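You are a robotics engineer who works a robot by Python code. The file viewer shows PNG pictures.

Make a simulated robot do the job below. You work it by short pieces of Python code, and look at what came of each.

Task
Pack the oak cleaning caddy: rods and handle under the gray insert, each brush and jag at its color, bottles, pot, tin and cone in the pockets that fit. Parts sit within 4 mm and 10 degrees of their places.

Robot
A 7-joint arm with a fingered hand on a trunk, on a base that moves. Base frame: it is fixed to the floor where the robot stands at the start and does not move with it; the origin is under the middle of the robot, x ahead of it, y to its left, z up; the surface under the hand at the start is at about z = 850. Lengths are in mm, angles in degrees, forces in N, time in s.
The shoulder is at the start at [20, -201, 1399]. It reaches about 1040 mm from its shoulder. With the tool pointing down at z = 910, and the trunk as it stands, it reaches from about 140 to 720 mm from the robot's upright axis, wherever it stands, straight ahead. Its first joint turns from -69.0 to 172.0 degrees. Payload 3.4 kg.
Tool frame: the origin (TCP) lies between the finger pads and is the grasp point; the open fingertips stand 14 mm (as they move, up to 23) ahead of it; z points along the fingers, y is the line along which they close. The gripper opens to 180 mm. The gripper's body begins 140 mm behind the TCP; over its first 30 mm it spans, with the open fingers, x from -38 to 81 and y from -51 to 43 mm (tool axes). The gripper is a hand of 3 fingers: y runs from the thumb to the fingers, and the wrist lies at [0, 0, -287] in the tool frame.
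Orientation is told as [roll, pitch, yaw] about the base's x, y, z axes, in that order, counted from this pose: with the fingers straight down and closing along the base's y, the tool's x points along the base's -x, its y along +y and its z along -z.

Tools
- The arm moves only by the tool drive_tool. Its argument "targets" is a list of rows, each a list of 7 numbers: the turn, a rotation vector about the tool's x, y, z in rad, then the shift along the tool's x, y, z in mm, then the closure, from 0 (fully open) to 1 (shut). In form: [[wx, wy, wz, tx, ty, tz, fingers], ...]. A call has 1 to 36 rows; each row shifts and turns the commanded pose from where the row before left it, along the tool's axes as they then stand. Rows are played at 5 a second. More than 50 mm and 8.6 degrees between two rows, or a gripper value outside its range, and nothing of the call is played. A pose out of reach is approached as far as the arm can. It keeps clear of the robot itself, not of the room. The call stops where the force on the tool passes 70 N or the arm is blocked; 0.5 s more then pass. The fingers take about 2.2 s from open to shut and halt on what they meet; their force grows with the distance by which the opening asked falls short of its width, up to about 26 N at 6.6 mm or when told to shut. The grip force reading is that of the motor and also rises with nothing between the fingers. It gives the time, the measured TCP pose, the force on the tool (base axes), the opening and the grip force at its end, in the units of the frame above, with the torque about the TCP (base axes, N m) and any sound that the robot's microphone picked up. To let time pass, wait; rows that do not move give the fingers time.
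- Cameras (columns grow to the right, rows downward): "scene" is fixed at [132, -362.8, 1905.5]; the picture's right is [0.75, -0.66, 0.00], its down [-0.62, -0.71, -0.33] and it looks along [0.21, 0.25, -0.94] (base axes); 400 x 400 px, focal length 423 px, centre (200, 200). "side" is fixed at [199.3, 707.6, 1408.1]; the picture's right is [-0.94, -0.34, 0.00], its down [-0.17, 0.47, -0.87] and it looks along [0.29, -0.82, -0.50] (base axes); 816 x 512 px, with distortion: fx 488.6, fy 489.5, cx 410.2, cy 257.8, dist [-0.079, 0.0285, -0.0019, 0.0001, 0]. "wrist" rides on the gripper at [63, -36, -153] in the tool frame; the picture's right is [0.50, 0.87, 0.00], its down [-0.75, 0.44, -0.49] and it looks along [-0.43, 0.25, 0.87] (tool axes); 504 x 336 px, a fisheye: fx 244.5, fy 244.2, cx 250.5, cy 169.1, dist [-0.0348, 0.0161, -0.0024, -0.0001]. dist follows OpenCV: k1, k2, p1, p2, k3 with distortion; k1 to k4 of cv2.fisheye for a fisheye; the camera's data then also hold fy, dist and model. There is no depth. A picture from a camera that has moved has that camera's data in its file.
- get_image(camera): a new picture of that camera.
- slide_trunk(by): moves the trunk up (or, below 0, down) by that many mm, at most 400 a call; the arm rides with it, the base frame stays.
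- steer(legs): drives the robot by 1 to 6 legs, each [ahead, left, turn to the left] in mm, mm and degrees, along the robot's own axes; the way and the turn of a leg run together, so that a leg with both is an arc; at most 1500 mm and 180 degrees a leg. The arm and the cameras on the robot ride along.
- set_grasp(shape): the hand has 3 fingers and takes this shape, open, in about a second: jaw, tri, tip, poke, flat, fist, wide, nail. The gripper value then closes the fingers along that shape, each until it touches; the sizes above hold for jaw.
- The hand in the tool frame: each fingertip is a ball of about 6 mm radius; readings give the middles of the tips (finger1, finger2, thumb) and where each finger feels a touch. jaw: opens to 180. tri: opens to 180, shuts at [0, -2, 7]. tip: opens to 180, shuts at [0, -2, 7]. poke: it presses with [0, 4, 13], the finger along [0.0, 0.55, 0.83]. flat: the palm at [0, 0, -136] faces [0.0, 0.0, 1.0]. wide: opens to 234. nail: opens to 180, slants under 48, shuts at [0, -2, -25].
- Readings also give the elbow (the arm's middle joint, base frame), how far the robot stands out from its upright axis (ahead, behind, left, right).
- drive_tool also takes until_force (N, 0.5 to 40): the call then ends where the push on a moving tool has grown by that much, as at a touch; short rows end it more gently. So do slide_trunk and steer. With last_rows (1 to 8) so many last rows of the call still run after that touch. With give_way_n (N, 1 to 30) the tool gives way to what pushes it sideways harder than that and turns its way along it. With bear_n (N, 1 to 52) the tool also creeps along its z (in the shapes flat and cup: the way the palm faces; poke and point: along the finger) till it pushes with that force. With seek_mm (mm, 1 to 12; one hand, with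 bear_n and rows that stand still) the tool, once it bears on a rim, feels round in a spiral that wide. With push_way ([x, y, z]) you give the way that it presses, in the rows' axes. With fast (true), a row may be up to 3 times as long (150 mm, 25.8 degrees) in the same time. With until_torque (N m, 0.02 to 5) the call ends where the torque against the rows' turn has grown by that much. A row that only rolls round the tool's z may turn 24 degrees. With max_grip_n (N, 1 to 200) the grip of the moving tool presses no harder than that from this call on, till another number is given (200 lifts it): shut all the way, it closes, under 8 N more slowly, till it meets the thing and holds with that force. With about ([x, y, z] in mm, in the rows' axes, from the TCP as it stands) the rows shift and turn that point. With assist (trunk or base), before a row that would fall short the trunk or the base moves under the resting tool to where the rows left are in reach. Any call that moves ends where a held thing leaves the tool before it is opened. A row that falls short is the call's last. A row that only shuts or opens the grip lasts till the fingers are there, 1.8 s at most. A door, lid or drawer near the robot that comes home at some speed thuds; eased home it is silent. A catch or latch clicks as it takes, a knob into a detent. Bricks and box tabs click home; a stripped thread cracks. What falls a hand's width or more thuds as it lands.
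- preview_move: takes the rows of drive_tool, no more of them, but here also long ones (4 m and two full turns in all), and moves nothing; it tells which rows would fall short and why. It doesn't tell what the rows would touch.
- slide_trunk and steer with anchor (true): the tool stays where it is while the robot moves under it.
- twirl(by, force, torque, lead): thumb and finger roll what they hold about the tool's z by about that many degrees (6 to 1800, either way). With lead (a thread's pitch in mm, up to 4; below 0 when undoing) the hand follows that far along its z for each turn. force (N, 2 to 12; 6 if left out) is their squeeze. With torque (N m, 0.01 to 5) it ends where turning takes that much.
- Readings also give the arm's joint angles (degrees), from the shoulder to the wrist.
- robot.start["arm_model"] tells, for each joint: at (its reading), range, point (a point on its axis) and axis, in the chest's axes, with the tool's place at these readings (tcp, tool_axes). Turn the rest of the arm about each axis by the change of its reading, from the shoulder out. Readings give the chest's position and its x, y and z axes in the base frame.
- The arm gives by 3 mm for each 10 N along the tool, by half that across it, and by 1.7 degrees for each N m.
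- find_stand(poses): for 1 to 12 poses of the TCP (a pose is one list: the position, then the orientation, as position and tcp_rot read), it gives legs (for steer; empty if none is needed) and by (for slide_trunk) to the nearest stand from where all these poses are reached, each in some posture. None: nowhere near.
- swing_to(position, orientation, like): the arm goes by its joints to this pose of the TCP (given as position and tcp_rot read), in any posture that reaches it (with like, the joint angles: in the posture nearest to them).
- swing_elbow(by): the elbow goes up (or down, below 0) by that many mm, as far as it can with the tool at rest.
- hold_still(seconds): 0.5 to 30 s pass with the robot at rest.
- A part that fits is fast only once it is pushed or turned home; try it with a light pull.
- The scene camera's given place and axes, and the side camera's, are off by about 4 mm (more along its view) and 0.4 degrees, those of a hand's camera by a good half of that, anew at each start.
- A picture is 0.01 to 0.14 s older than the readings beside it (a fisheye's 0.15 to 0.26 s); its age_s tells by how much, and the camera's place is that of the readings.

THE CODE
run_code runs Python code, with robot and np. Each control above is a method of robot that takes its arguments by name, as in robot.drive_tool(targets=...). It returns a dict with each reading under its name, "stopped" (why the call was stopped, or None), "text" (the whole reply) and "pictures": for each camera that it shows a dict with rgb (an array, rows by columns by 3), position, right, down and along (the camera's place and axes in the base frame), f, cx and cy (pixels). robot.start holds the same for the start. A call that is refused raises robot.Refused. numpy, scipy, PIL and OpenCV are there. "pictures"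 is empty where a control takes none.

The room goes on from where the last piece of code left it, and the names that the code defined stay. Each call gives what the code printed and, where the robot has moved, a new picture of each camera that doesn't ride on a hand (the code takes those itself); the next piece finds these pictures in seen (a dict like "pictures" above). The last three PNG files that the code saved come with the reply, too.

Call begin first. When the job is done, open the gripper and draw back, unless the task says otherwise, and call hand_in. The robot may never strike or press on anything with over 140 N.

Request:
begin()

```text
The code runs in /workdir/runs/start0.
t: 0.0
position: [352.0, -570.2, 1182.4]
tcp_rot: [0.1, 0.2, 0.0]
force: [0.7, 0.8, 0.2]
torque: [-0.02, 0.0, 0.04]
finger_gap: 180.0
grip_force: 0.0
shape: jaw
fingertips: [[83.0, 47.9, 7.1], [-82.6, 48.7, 7.5], [0.1, -95.7, 6.4]]
joint angles: [75.0, 99.9, -64.9, 118.2, 96.8, -97.9, -70.7]
elbow: [-12.7, -584.6, 1421.0]
trunk travel left (down, up): [-505.0, 38.0]
robot x, y, heading: [-1.2, 1.6, 0.1]
stands out: [445.0, 257.0, 236.0, 675.0]
chest position: [1.5, -8.3, 1399.2]
chest axes: [[1.0, 0.0, -0.002], [0.0, 1.0, 0.0064], [0.002, -0.0064, 1.0]]
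at 0 s; pictures: scene, side
```

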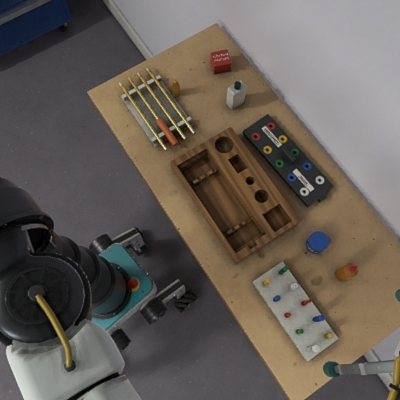

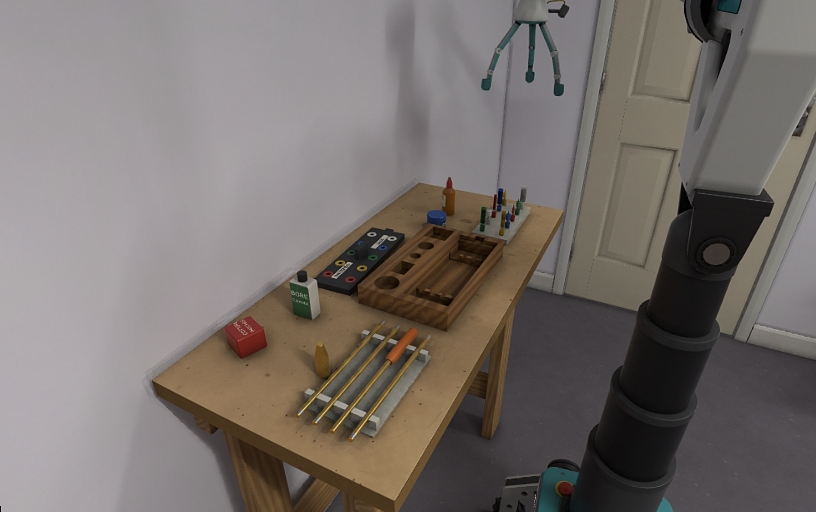

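```python
import numpy as np, cv2, json
from PIL import Image
print(robot.start.keys())
print(robot.start['arm_model'])
for k,v in robot.start['pictures'].items():
    print(k,{a:(b if a!='rgb' else b.shape) for a,b in v.items()})
r=robot.get_image(camera='wrist')
print(r['text'])
w=r['pictures']['wrist']
print({a:(b if a!='rgb' else b.shape) for a,b in w.items()})
def save(img,name,s=1,crop=None):
    if crop: img=img[crop[1]:crop[3],crop[0]:crop[2]]
    Image.fromarray(cv2.resize(np.ascontiguousarray(img),None,fx=s,fy=s,interpolation=cv2.INTER_CUBIC)).save(name)
save(robot.start['pictures']['scene']['rgb'],'a.png',3.5,(70,10,400,400))
save(robot.start['pictures']['side']['rgb'],'b.png',3.5,(200,160,580,460))
save(w['rgb'],'c.png',2.5)
```

```text
dict_keys(['stopped', 'text', 't', 'position', 'tcp_rot', 'force', 'torque', 'finger_gap', 'grip_force', 'shape', 'fingertips', 'joint angles', 'elbow', 'trunk travel left (down, up)', 'robot x, y, heading', 'stands out', 'chest position', 'chest axes', 'pictures', 'arm_model'])
{'at': [74.98, 99.94, -64.93, 118.25, 96.77, -97.86, -70.74], 'range': [[-66.0, 170.0], [-23.0, 147.0], [-147.0, 147.0], [2.0, 144.0], [-164.0, 164.0], [-115.0, 115.0], [-172.0, 172.0]], 'point': [[18.5, -117.0, 1.4], [18.5, -192.0, 1.8], [-0.7, -305.6, 7.7], [-14.5, -575.8, 27.2], [101.8, -568.6, 46.7], [349.5, -551.7, 80.0], [349.6, -552.4, 25.0]], 'axis': [[0.0, -1.0, 0.0064], [-0.2582, -0.0062, -0.9661], [-0.1668, -0.9847, 0.0509], [-0.1693, 0.0795, 0.9824], [0.9346, 0.3293, 0.1344], [0.3306, -0.9437, 0.0133], [0.0022, -0.0134, -0.9999]], 'slides': [False, False, False, False, False, False, False], 'tcp': [350.1, -555.5, -207.2], 'tool_axes': [[-1.0, -0.0008, -0.0022], [-0.0007, 0.9999, -0.0134], [0.0022, -0.0134, -0.9999]]}
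scene {'position': array([ 132. , -362.8, 1905.5]), 'right': array([ 0.7548, -0.656 ,  0.    ]), 'down': array([-0.6198, -0.7132, -0.3274]), 'along': array([ 0.2148,  0.2471, -0.9449]), 'f': 422.9, 'cx': 200.0, 'cy': 200.0, 'age_s': 0.046, 'rgb': (400, 400, 3)}
wrist {'position': array([ 289.7, -607.5, 1335.1]), 'right': array([-0.5005,  0.8657,  0.    ]), 'down': array([0.7539, 0.4359, 0.4914]), 'along': array([ 0.4255,  0.246 , -0.8709]), 'f': 244.5, 'cx': 250.5, 'cy': 169.1, 'fy': 244.2, 'dist': array([-0.0348,  0.0161, -0.0024, -0.0001]), 'model': 'fisheye', 'age_s': 0.233, 'rgb': (336, 504, 3)}
side {'position': array([ 199.3,  707.6, 1408.1]), 'right': array([-0.942 , -0.3355,  0.    ]), 'down': array([-0.1671,  0.4691, -0.8672]), 'along': array([ 0.291 , -0.8169, -0.498 ]), 'f': 488.6, 'cx': 410.2, 'cy': 257.8, 'fy': 489.5, 'dist': array([-0.079 ,  0.0285, -0.0019,  0.0001,  0.    ]), 'model': 'radial', 'age_s': 0.053, 'rgb': (512, 816, 3)}
taken
{'position': array([ 289.7, -607.5, 1335.1]), 'right': array([-0.5005,  0.8657,  0.    ]), 'down': array([0.7539, 0.4359, 0.4914]), 'along': array([ 0.4255,  0.246 , -0.8709]), 'f': 244.5, 'cx': 250.5, 'cy': 169.1, 'fy': 244.2, 'dist': array([-0.0348,  0.0161, -0.0024, -0.0001]), 'model': 'fisheye', 'age_s': 0.233, 'rgb': (336, 504, 3)}
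at 0 s; pictures: a.png, b.png, c.png
```

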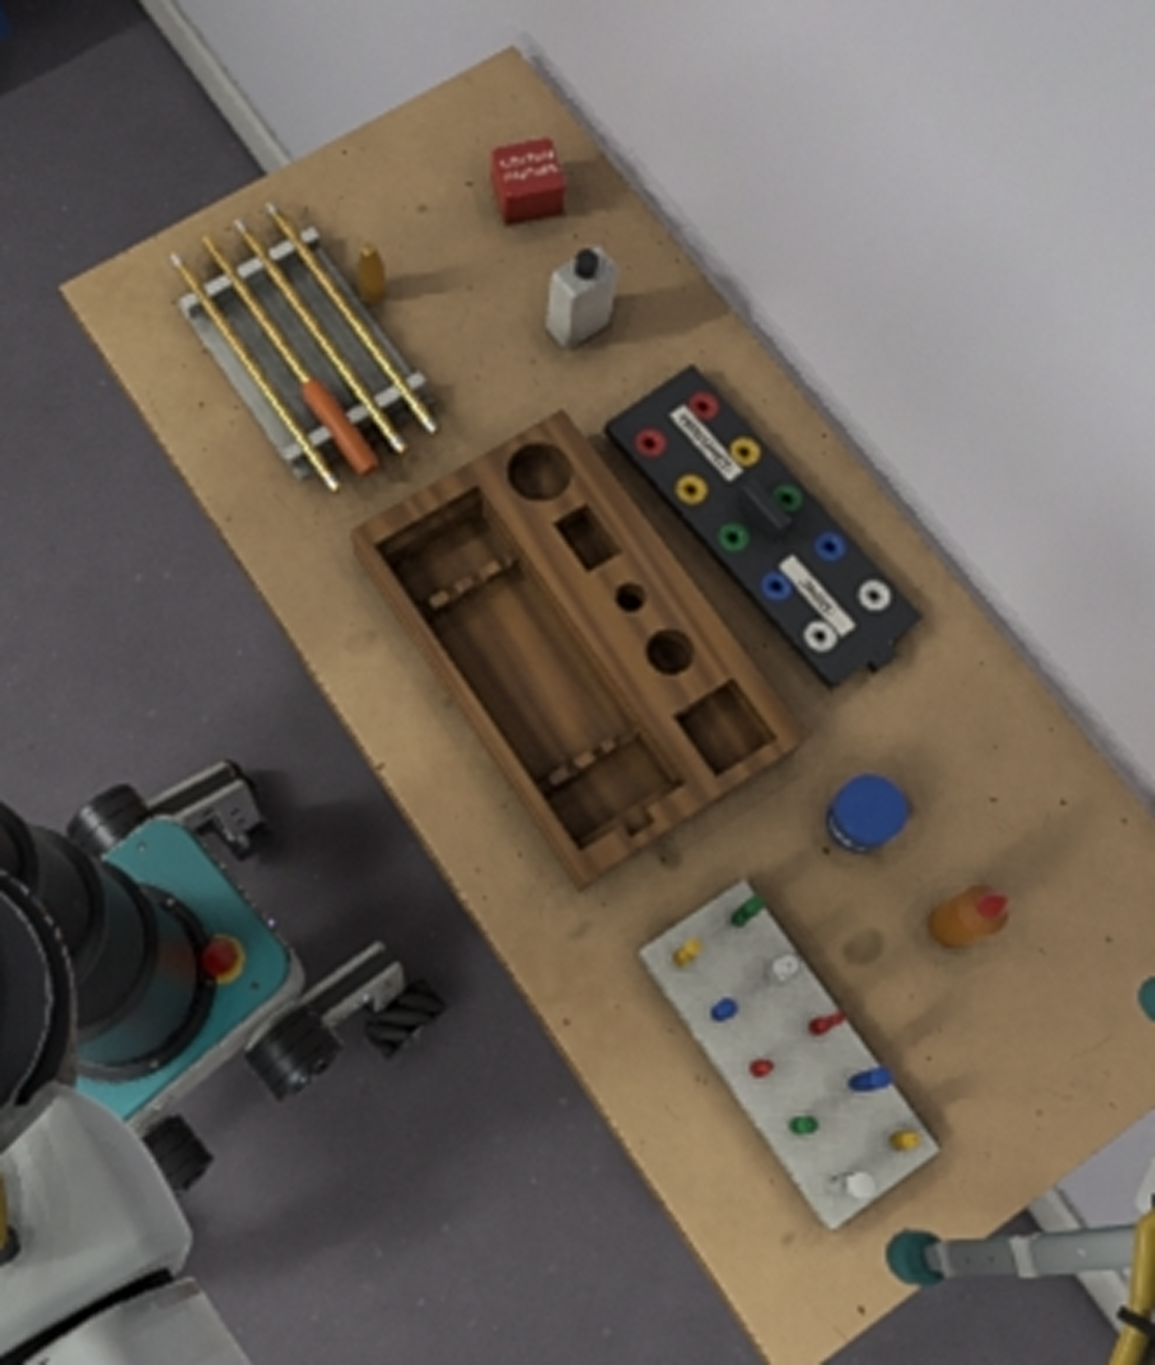

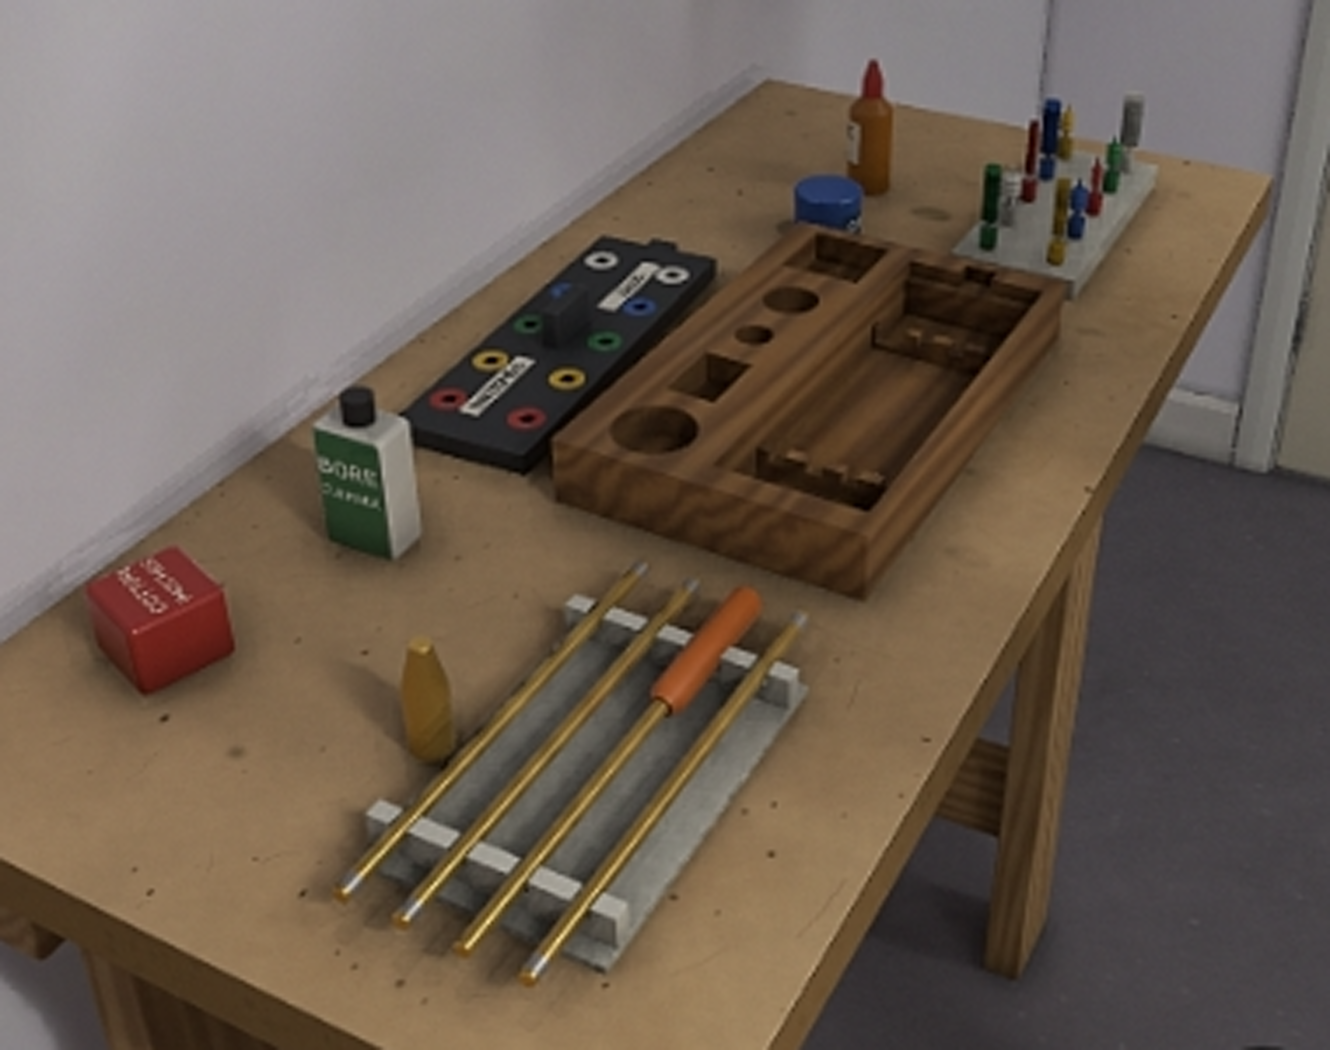

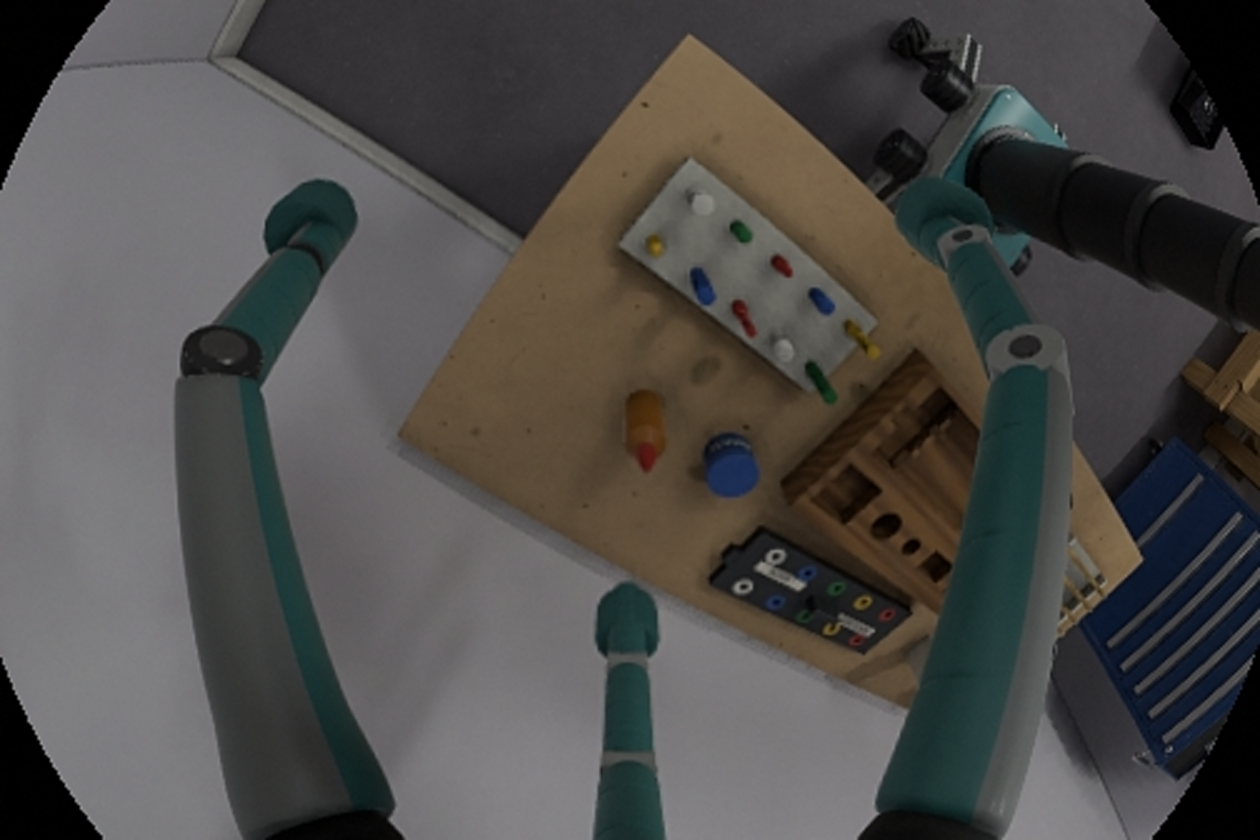

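```python
from scipy.spatial.transform import Rotation as Rot
from scipy.optimize import least_squares
def camR(c):
    M=np.array([c['right'],c['down'],c['along']],float)
    u,s,vt=np.linalg.svd(M); return u@vt
def proj(c,P):
    P=np.asarray(P,float); sh=P.shape[:-1]; P=P.reshape(-1,3)
    q=(P-c['position'])@camR(c).T
    f=c['f']; fy=c.get('fy',f); m=c.get('model')
    if m=='fisheye':
        r=np.hypot(q[:,0],q[:,1])+1e-12; th=np.arctan2(r,q[:,2]); k=c['dist']
        td=th*(1+k[0]*th**2+k[1]*th**4+k[2]*th**6+k[3]*th**8)
        x=q[:,0]/r*td; y=q[:,1]/r*td
    else:
        x=q[:,0]/q[:,2]; y=q[:,1]/q[:,2]
        if m=='radial':
            k1,k2,p1,p2,k3=c['dist']; r2=x*x+y*y; d=1+k1*r2+k2*r2**2+k3*r2**3
            x,y=x*d+2*p1*x*y+p2*(r2+2*x*x), y*d+p1*(r2+2*y*y)+2*p2*x*y
    return np.stack([x*f+c['cx'],y*fy+c['cy']],-1).reshape(sh+(2,))
def ray(c,uv):
    f=c['f']; fy=c.get('fy',f); m=c.get('model')
    x=(uv[0]-c['cx'])/f; y=(uv[1]-c['cy'])/fy
    if m=='fisheye':
        td=np.hypot(x,y)+1e-12; th=td; k=c['dist']
        for i in range(20): th=td/(1+k[0]*th**2+k[1]*th**4+k[2]*th**6+k[3]*th**8)
        d=np.array([x/td*np.sin(th),y/td*np.sin(th),np.cos(th)])
    else:
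        if m=='radial':
            p=cv2.undistortPoints(np.array([[[x,y]]],float),np.eye(3),np.array(c['dist']))[0,0]; x,y=p
        d=np.array([x,y,1.]); d/=np.linalg.norm(d)
    return camR(c).T@d
def onz(c,uv,z):
    d=ray(c,uv); return c['position']+d*(z-c['position'][2])/d[2]
def tri(obs):
    A=np.zeros((3,3)); b=np.zeros(3)
    for c,uv in obs:
        d=ray(c,uv); M=np.eye(3)-np.outer(d,d); A+=M; b+=M@c['position']
    P=np.linalg.solve(A,b)
    return P,[np.round(proj(c,P)-uv,1) for c,uv in obs]
def ortho(c,z,x0,x1,y0,y1,s=3,grid=20,name=None,gain=1.0):
    # picture: up=+x, left=+y
    H=int((x1-x0)*s); W=int((y1-y0)*s)
    X=x1-(np.arange(H)+.5)/s; Y=y1-(np.arange(W)+.5)/s
    P=np.stack(np.broadcast_arrays(X[:,None],Y[None,:],z*np.ones((1,1))),-1)
    uv=proj(c,P).astype(np.float32)
    im=cv2.remap(c['rgb'],uv[...,0],uv[...,1],cv2.INTER_CUBIC)
    im=np.clip(im*gain,0,255).astype(np.uint8)
    if grid:
        for x in np.arange(np.ceil(x0/grid)*grid,x1,grid):
            v=int((x1-x)*s)
            cv2.putText(im,'%d'%x,(0,v-2),0,0.4,(255,255,0),1)
            for y in np.arange(np.ceil(y0/grid)*grid,y1,grid):
                u=int((y1-y)*s); cv2.line(im,(u-2,v),(u+2,v),(0,255,255),1); cv2.line(im,(u,v-2),(u,v+2),(0,255,255),1)
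        for y in np.arange(np.ceil(y0/grid)*grid,y1,grid):
            u=int((y1-y)*s); cv2.putText(im,'%d'%y,(u-12,10),0,0.4,(255,255,0),1)
    if name: Image.fromarray(im).save(name)
    return im
S0=robot.start['pictures']
ortho(S0['scene'],850,200,700,-620,350,1.5,50,'a.png')
ortho(S0['side'],850,200,700,-620,350,1.5,50,'b.png')
sc=lambda u,v:(u/3.5+70-.36,v/3.5+10-.36)
sd=lambda u,v:(u/3.5+200-.36,v/3.5+160-.36)
for n,a,b in [('caddy c1',(352,533),(866,533)),('c2',(560,410),(553,437)),('c3',(583,875),(1063,280)),('ins red',(650,442),(526,417)),('ins white',(874,595),(600,260)),('knob',(765,505),(565,300)),('borecap',(587,262),(357,393)),('oiltip',(1003,900),(873,62)),('pot',(870,808),(828,188)),('tin',(528,162),(157,580)),('cone',(368,250),(419,643)),('rod1',(175,258),(528,978)),('rod1b',(335,488),(803,617)),('tablecorner',(515,45),(-165,790))]:
    P,e=tri([(S0['scene'],sc(*a)),(S0['side'],sd(*b))]); print(n,P.round(1),e)
```

```text
caddy c1 [371.4  30.4 898.9] [array([ 0.1, -0.1]), array([0.2, 0.1])]
c2 [556.3   4.5 900.4] [array([-0.,  0.]), array([-0., -0.])]
c3 [ 326.8 -271.2  900.7] [array([ 0., -0.]), array([0., 0.])]
ins red [602.3 -51.6 870.3] [array([-0.2,  0.2]), array([-0.3, -0.2])]
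ins white [ 643.  -255.3  868.3] [array([ 0., -0.]), array([0., 0.])]
knob [ 621.8 -153.4  892.7] [array([-0.,  0.]), array([-0., -0.])]
borecap [636.2  66.8 948. ] [array([-0.1,  0.1]), array([-0.2, -0.1])]
oiltip [ 509.3 -465.6  955.5] [array([ 0., -0.]), array([0., 0.])]
pot [ 512.3 -367.4  894.2] [array([ 0.2, -0.2]), array([0.2, 0.1])]
tin [685.3 187.2 902.7] [array([-0.5,  1. ]), array([-1.5, -0.9])]
cone [530.1 200.9 917.5] [array([-0.1,  0.2]), array([-0.3, -0.2])]
rod1 [422.7 321.1 877. ] [array([-0.2,  0.3]), array([-0.6, -0.3])]
rod1b [390.2  76.8 876. ] [array([-0.1,  0.2]), array([-0.3, -0.1])]
tablecorner [787.3 315.7 847.4] [array([-0.8,  1.7]), array([-3.1, -1.7])]
at 0 s; pictures: a.png, b.png
```

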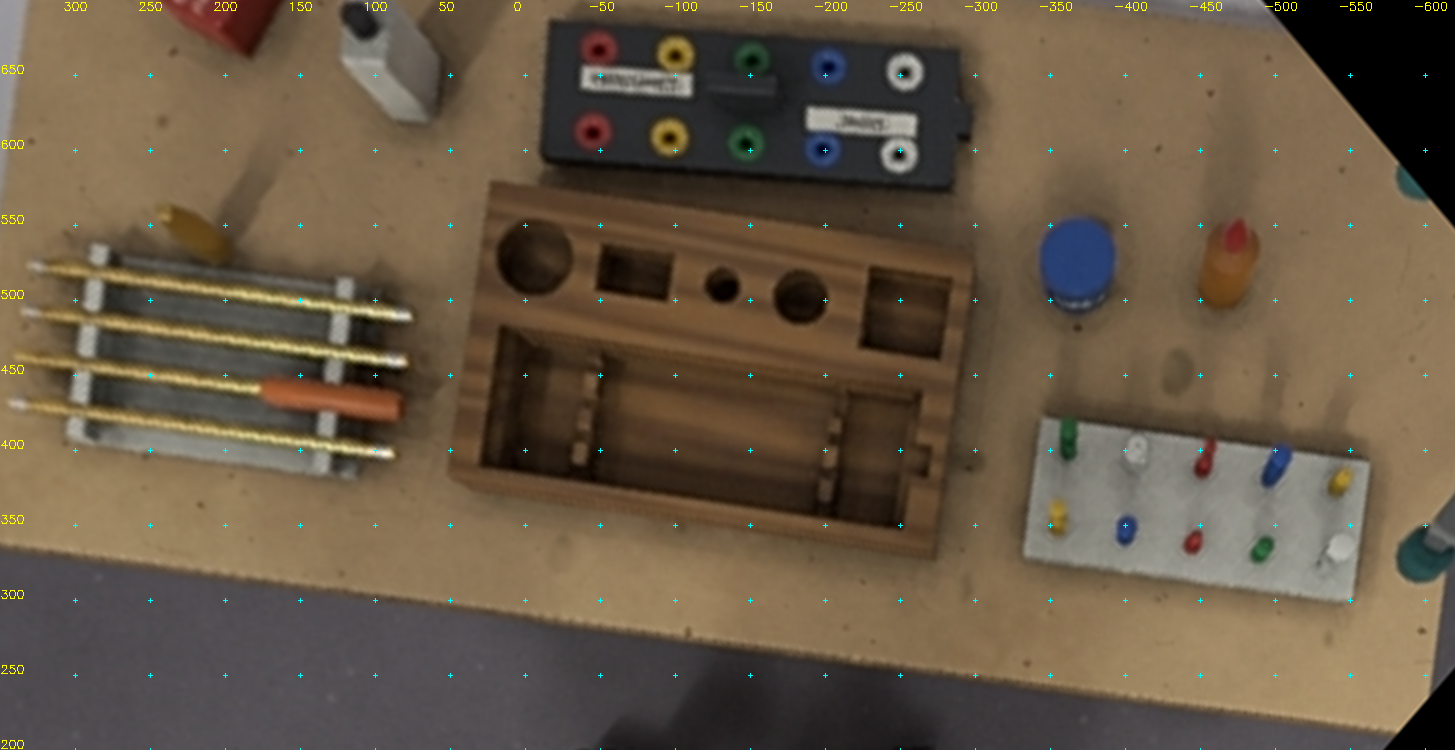

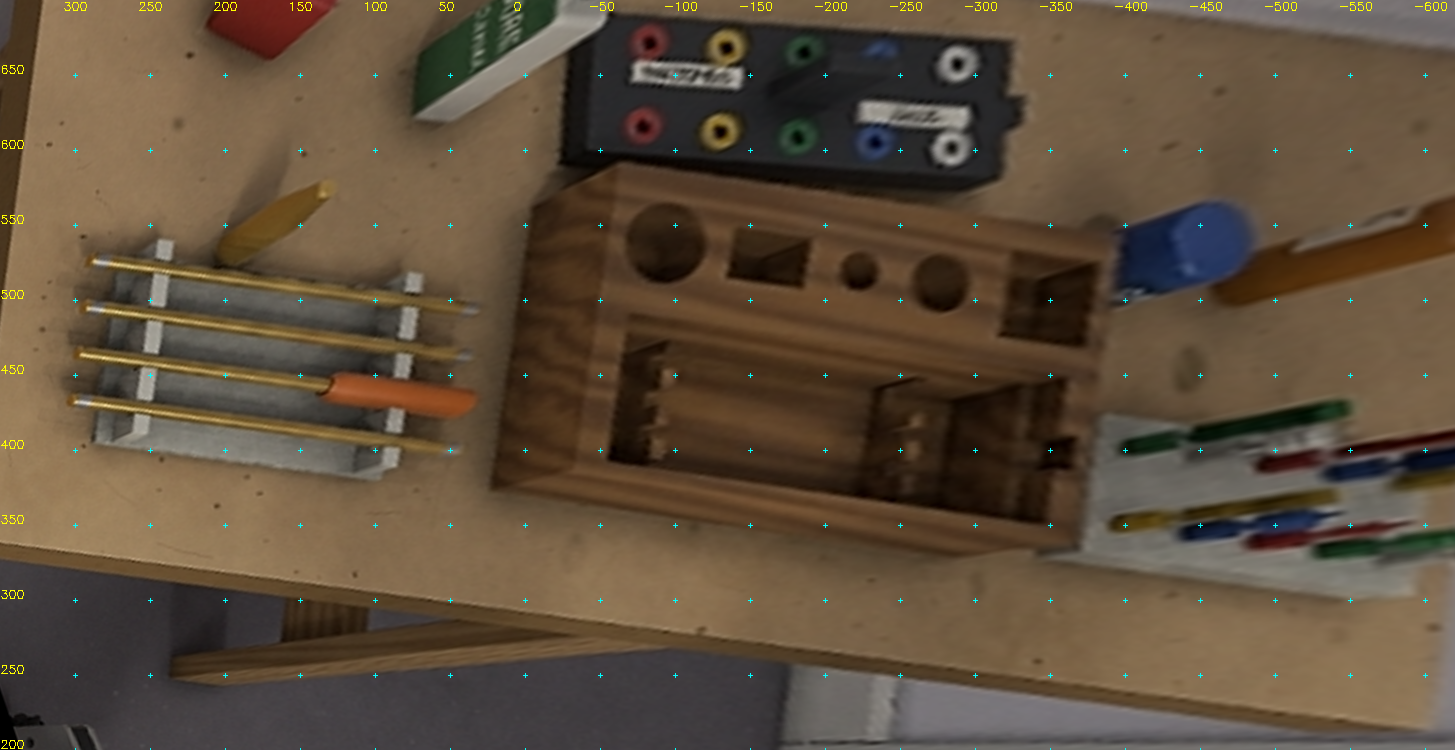

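```python
R0=np.diag([-1.,1,-1])
def Rrpy(r,p,y): return Rot.from_euler('xyz',[r,p,y],degrees=True).as_matrix()@R0
def rpy(R): return Rot.from_matrix(R@R0).as_euler('xyz',degrees=True)
def Rz(y): return Rrpy(0,0,y)
class St: pass
st=St(); st.r=robot.start; st.g=0.0; st.log=[]
def upd(r,show=True):
    if 'position' in r: st.r=r
    st.log.append({k:v for k,v in r.items() if k!='pictures'})
    if show: brief(r)
    return r
def brief(r=None):
    r=r or st.r
    print('t',r.get('t'),'p',r.get('position'),'rot',r.get('tcp_rot'),'F',r.get('force'),'gap',r.get('finger_gap'),'gf',r.get('grip_force'),'STOP:'+str(r['stopped']) if r.get('stopped') else '', {k:v for k,v in r.items() if k not in robot.start})
def pose(): return np.array(st.r['position'],float),Rrpy(*st.r['tcp_rot'])
def mkrows(p0,Ra,p1,Rb,g0,g1,step=40,rstep=7,n=None):
    rv=Rot.from_matrix(Ra.T@Rb).as_rotvec()
    if n is None: n=max(1,int(np.ceil(np.linalg.norm(p1-p0)/step)),int(np.ceil(np.degrees(np.linalg.norm(rv))/rstep)))
    rows=[]; R=Ra.copy(); dR=Rot.from_rotvec(rv/n).as_matrix()
    for i in range(n):
        t=R.T@((p1-p0)/n)
        rows.append([*map(float,rv/n),*map(float,t),float(g0+(g1-g0)*(i+1)/n)]); R=R@dR
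    return rows
def prev(p,R):
    p0,Ra=pose()
    rows=mkrows(p0,Ra,np.array(p,float),R,st.g,st.g)
    return robot.preview_move(targets=rows)
for p,y in [((400,-450,1050),0),((420,-130,1050),0),((450,200,1050),0),((450,200,880),90),((450,200,880),-90),((620,-150,890),90),((620,-150,890),-90),((685,187,880),0)]:
    print(p,y,prev(p,Rz(y))['text'])
```

```text
(400, -450, 1050) 0 every row is in reach
fingertips at the last pose, as now bent (base frame): [[317.0, -402.0, 1044.0], [483.0, -402.0, 1044.0], [400.0, -546.0, 1044.0]]
(420, -130, 1050) 0 every row is in reach
fingertips at the last pose, as now bent (base frame): [[337.0, -82.0, 1042.0], [503.0, -81.0, 1043.0], [420.0, -225.0, 1043.0]]
(450, 200, 1050) 0 every row is in reach
fingertips at the last pose, as now bent (base frame): [[366.0, 248.0, 1042.0], [532.0, 248.0, 1043.0], [449.0, 104.0, 1043.0]]
(450, 200, 880) 90 every row is in reach
fingertips at the last pose, as now bent (base frame): [[402.0, 116.0, 872.0], [401.0, 282.0, 872.0], [545.0, 200.0, 872.0]]
(450, 200, 880) -90 every row is in reach
fingertips at the last pose, as now bent (base frame): [[498.0, 283.0, 871.0], [498.0, 117.0, 872.0], [354.0, 200.0, 871.0]]
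(620, -150, 890) 90 every row is in reach
fingertips at the last pose, as now bent (base frame): [[573.0, -233.0, 884.0], [573.0, -67.0, 883.0], [717.0, -150.0, 884.0]]
(620, -150, 890) -90 every row is in reach
fingertips at the last pose, as now bent (base frame): [[668.0, -67.0, 884.0], [668.0, -233.0, 885.0], [524.0, -150.0, 884.0]]
(685, 187, 880) 0 would fall short: row 22, 23 (row 22: joint 2 at its end (1 is at the shoulder); short by 19.0 mm and 0.0 degrees; the last pose is in reach with the trunk moved by -200.0 mm; with assist the robot looks for a place from which the rows are in reach)
fingertips at the last pose, as now bent (base frame): [[602.0, 235.0, 873.0], [768.0, 235.0, 874.0], [685.0, 91.0, 874.0]]
at 0 s; pictures: scene, side
```

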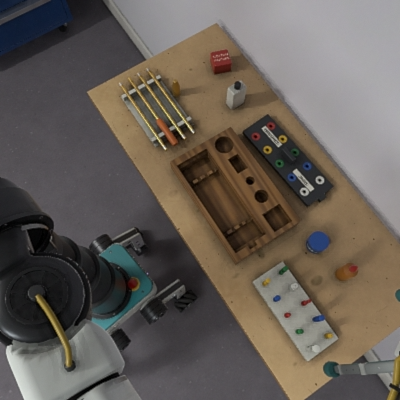

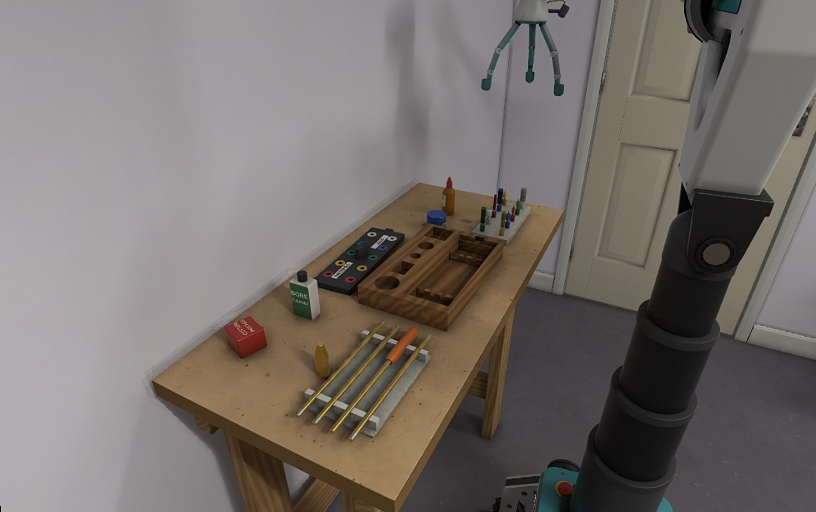

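```python
def drive(rows,show=False,**kw):
    r=None
    for i in range(0,len(rows),36):
        r=upd(robot.drive_tool(targets=rows[i:i+36],**kw),False)
        if r['stopped']: 
            print('STOPPED:',r['stopped']); break
    st.g=rows[-1][6]
    if show: brief(r)
    return r
def go(p,R=None,g=None,step=40,rstep=7,fix=1,show=True,n=None,**kw):
    p0,Ra=pose(); p=np.array(p,float)
    if R is None: R=st.R
    elif np.isscalar(R): R=Rz(R)
    st.R=R
    g1=st.g if g is None else g
    r=drive(mkrows(p0,Ra,p,R,st.g,g1,step,rstep,n),**kw)
    for i in range(fix):
        if r['stopped']: break
        p0,Ra=pose()
        e=np.linalg.norm(p-p0); a=np.degrees(Rot.from_matrix(Ra.T@R).magnitude())
        if e<0.5 and a<0.3: break
        if e>15: print('far off',e); break
        r=drive(mkrows(p0,Ra,p,R,g1,g1),**kw)
    if show: brief(r)
    return r
V={}
def snap(name=None,wait=0.5,cam='wrist'):
    if wait: upd(robot.hold_still(seconds=wait),False)
    c=robot.get_image(camera=cam)['pictures'][cam]
    c=dict(c); c['tp'],c['tR']=pose()
    if name: V[name]=c
    return c
st.R=Rz(0)
r=go((340,-450,1020),0); print(r['text'])
c=snap('b1'); print(st.r['text']); save(c['rgb'],'a.png',2.5)
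r=go((380,-130,1000),0)
c=snap('c1'); save(c['rgb'],'b.png',2.5)
```

```text
t 3.5 p [338.2, -449.3, 1021.5] rot [-0.3, -0.2, 0.0] F [0.4, -0.5, -0.9] gap 180.0 gf 0.0  {"joints allow a turn about the tool's z of": [220.0, -120.0]}
t: 3.5
position: [338.2, -449.3, 1021.5]
tcp_rot: [-0.3, -0.2, 0.0]
force: [0.4, -0.5, -0.9]
torque: [0.01, -0.01, -0.01]
finger_gap: 180.0
grip_force: 0.0
shape: jaw
fingertips: [[83.0, 47.9, 7.1], [-82.6, 48.7, 7.5], [0.1, -95.7, 6.4]]
joint angles: [60.5, 96.5, -79.0, 135.2, 78.4, -75.1, -49.4]
elbow: [12.5, -587.9, 1411.0]
joints allow a turn about the tool's z of: [220.0, -120.0]
trunk travel left (down, up): [-505.0, 38.0]
robot x, y, heading: [-1.2, 1.6, 0.1]
stands out: [431.0, 257.0, 236.0, 668.0]
chest position: [1.9, -9.0, 1399.1]
chest axes: [[1.0, 0.0, -0.0021], [0.0, 1.0, 0.0059], [0.0021, -0.0059, 1.0]]
t: 4.0
position: [338.2, -449.3, 1021.6]
tcp_rot: [-0.3, -0.2, 0.0]
force: [0.9, 0.3, 0.3]
mean force: [-0.02, -0.11, 0.04]
torque: [-0.01, 0.0, -0.01]
finger_gap: 180.0
grip_force: 0.1
shape: jaw
fingertips: [[83.0, 47.9, 7.1], [-82.6, 48.7, 7.5], [0.1, -95.7, 6.4]]
joint angles: [60.6, 96.5, -79.0, 135.2, 78.4, -75.1, -49.4]
elbow: [12.5, -587.9, 1411.0]
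trunk travel left (down, up): [-505.0, 38.0]
robot x, y, heading: [-1.2, 1.6, 0.1]
stands out: [431.0, 257.0, 236.0, 668.0]
chest position: [1.9, -9.1, 1399.1]
chest axes: [[1.0, 0.0, -0.0021], [0.0, 1.0, 0.006], [0.0021, -0.006, 1.0]]
t 6.9 p [379.0, -129.4, 1000.3] rot [0.3, -0.1, 0.1] F [0.1, 0.1, 0.5] gap 180.0 gf 0.1  {"joints allow a turn about the tool's z of": [180.0, -170.0]}
at 7 s; pictures: scene, side, a.png, b.png
```

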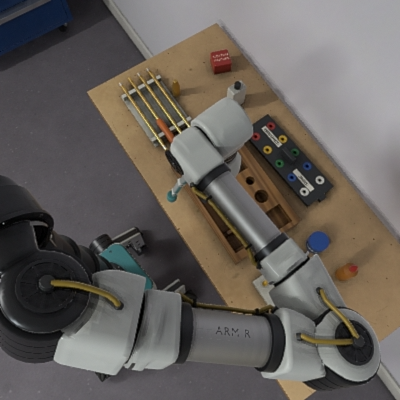

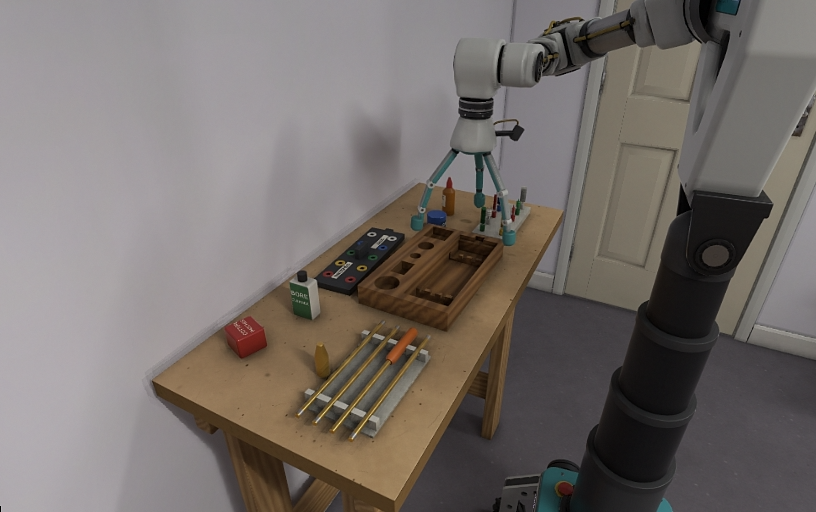

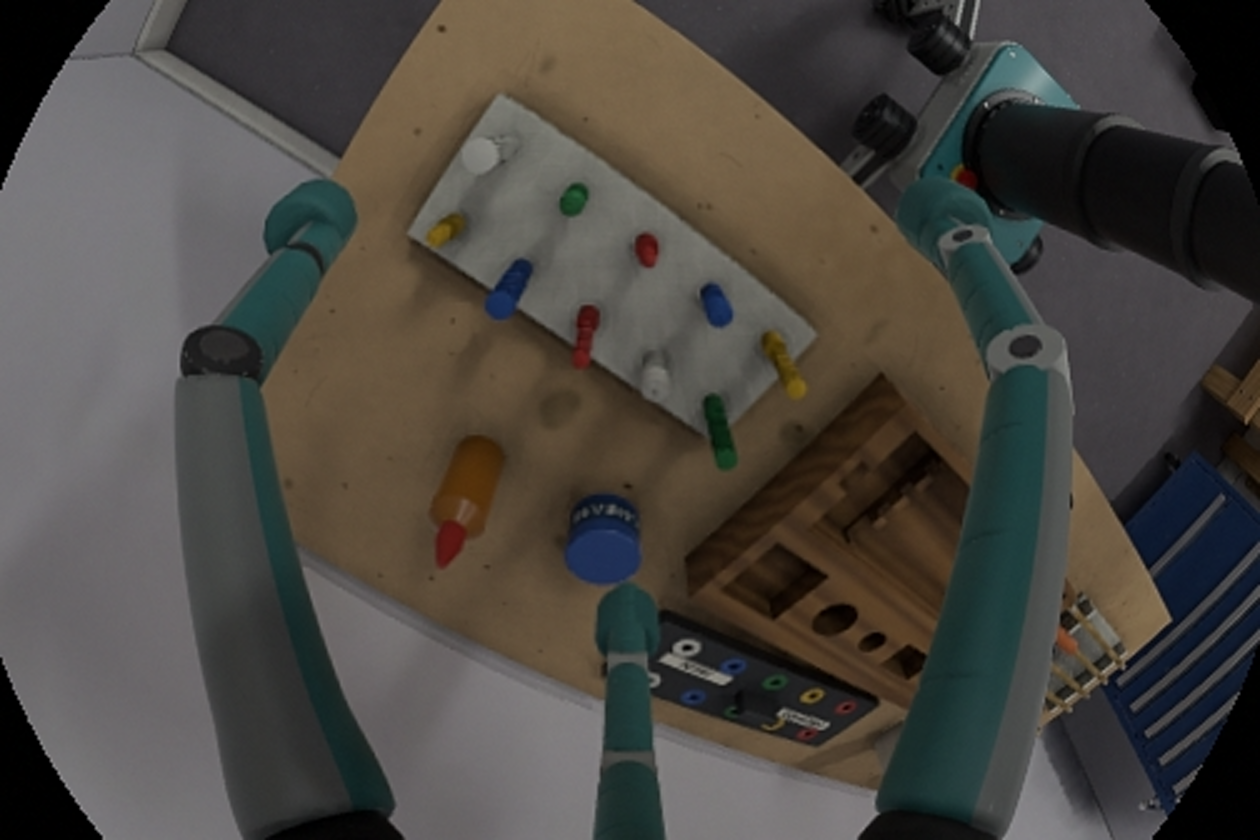

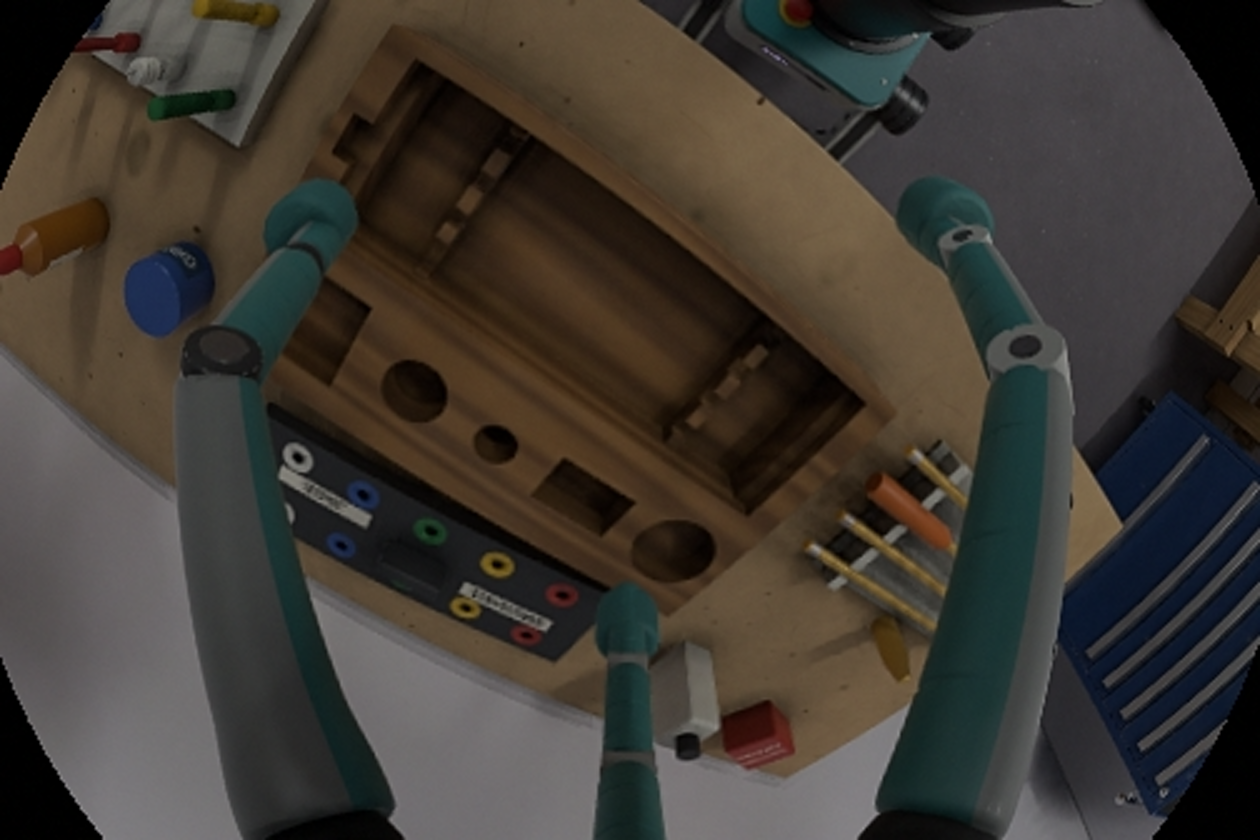

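```python
def go(p,R=None,g=None,step=40,rstep=7,fix=1,show=True,n=None,tol=0.5,**kw):
    p0,Ra=pose(); p=np.array(p,float)
    if R is None: R=st.R
    elif np.isscalar(R): R=Rz(R)
    st.R=R
    g1=st.g if g is None else g
    r=drive(mkrows(p0,Ra,p,R,st.g,g1,step,rstep,n),**kw)
    for i in range(fix):
        if r['stopped']: break
        a0=r['position']
        r=upd(robot.hold_still(seconds=0.5),False)
        p0,Ra=pose()
        e=np.linalg.norm(p-p0); a=np.degrees(Rot.from_matrix(Ra.T@R).magnitude())
        if show: print('  err',(np.array(a0)-p).round(1),(p0-p).round(1),round(a,2))
        if e<tol and a<0.3: break
        if e>15: print('far off',e); break
        r=drive(mkrows(p0,Ra,p,R,g1,g1),**kw)
    if show: brief(r)
    return r
go((440,-180,960),0,fix=2); c=snap('c2')
go((450,-40,960),0,fix=2); c=snap('c3')
ortho(V['c2'],872,320,480,-290,-130,6,20,'a.png',1.8)
ortho(V['c3'],872,340,500,-120,40,6,20,'b.png',1.8)
save(V['c2']['rgb'],'c.png',2.5)
```

```text
err [1.6 1.8 0.8] [1.4 1.9 0.6] 0.14
  err [-1.6 -2.4 -0.6] [-1.7 -2.2 -0.6] 0.14
t 11.0 p [440.0, -179.7, 960.3] rot [0.1, 0.1, 0.1] F [0.0, 0.1, -0.2] gap 180.0 gf 0.0  {"joints allow a turn about the tool's z of": [200.0, -160.0]}
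  err [-0.6  0.1 -0.5] [-0.4  0.4 -1.1] 0.41
  err [ 0.5 -0.3  1. ] [ 0.5 -0.2  1.2] 0.24
t 15.4 p [448.0, -39.6, 959.3] rot [-0.2, -0.1, 0.1] F [-0.3, 0.2, -0.4] gap 180.0 gf 0.0  {"joints allow a turn about the tool's z of": [190.0, -170.0]}
at 16 s; pictures: scene, side, a.png, b.png, c.png
```

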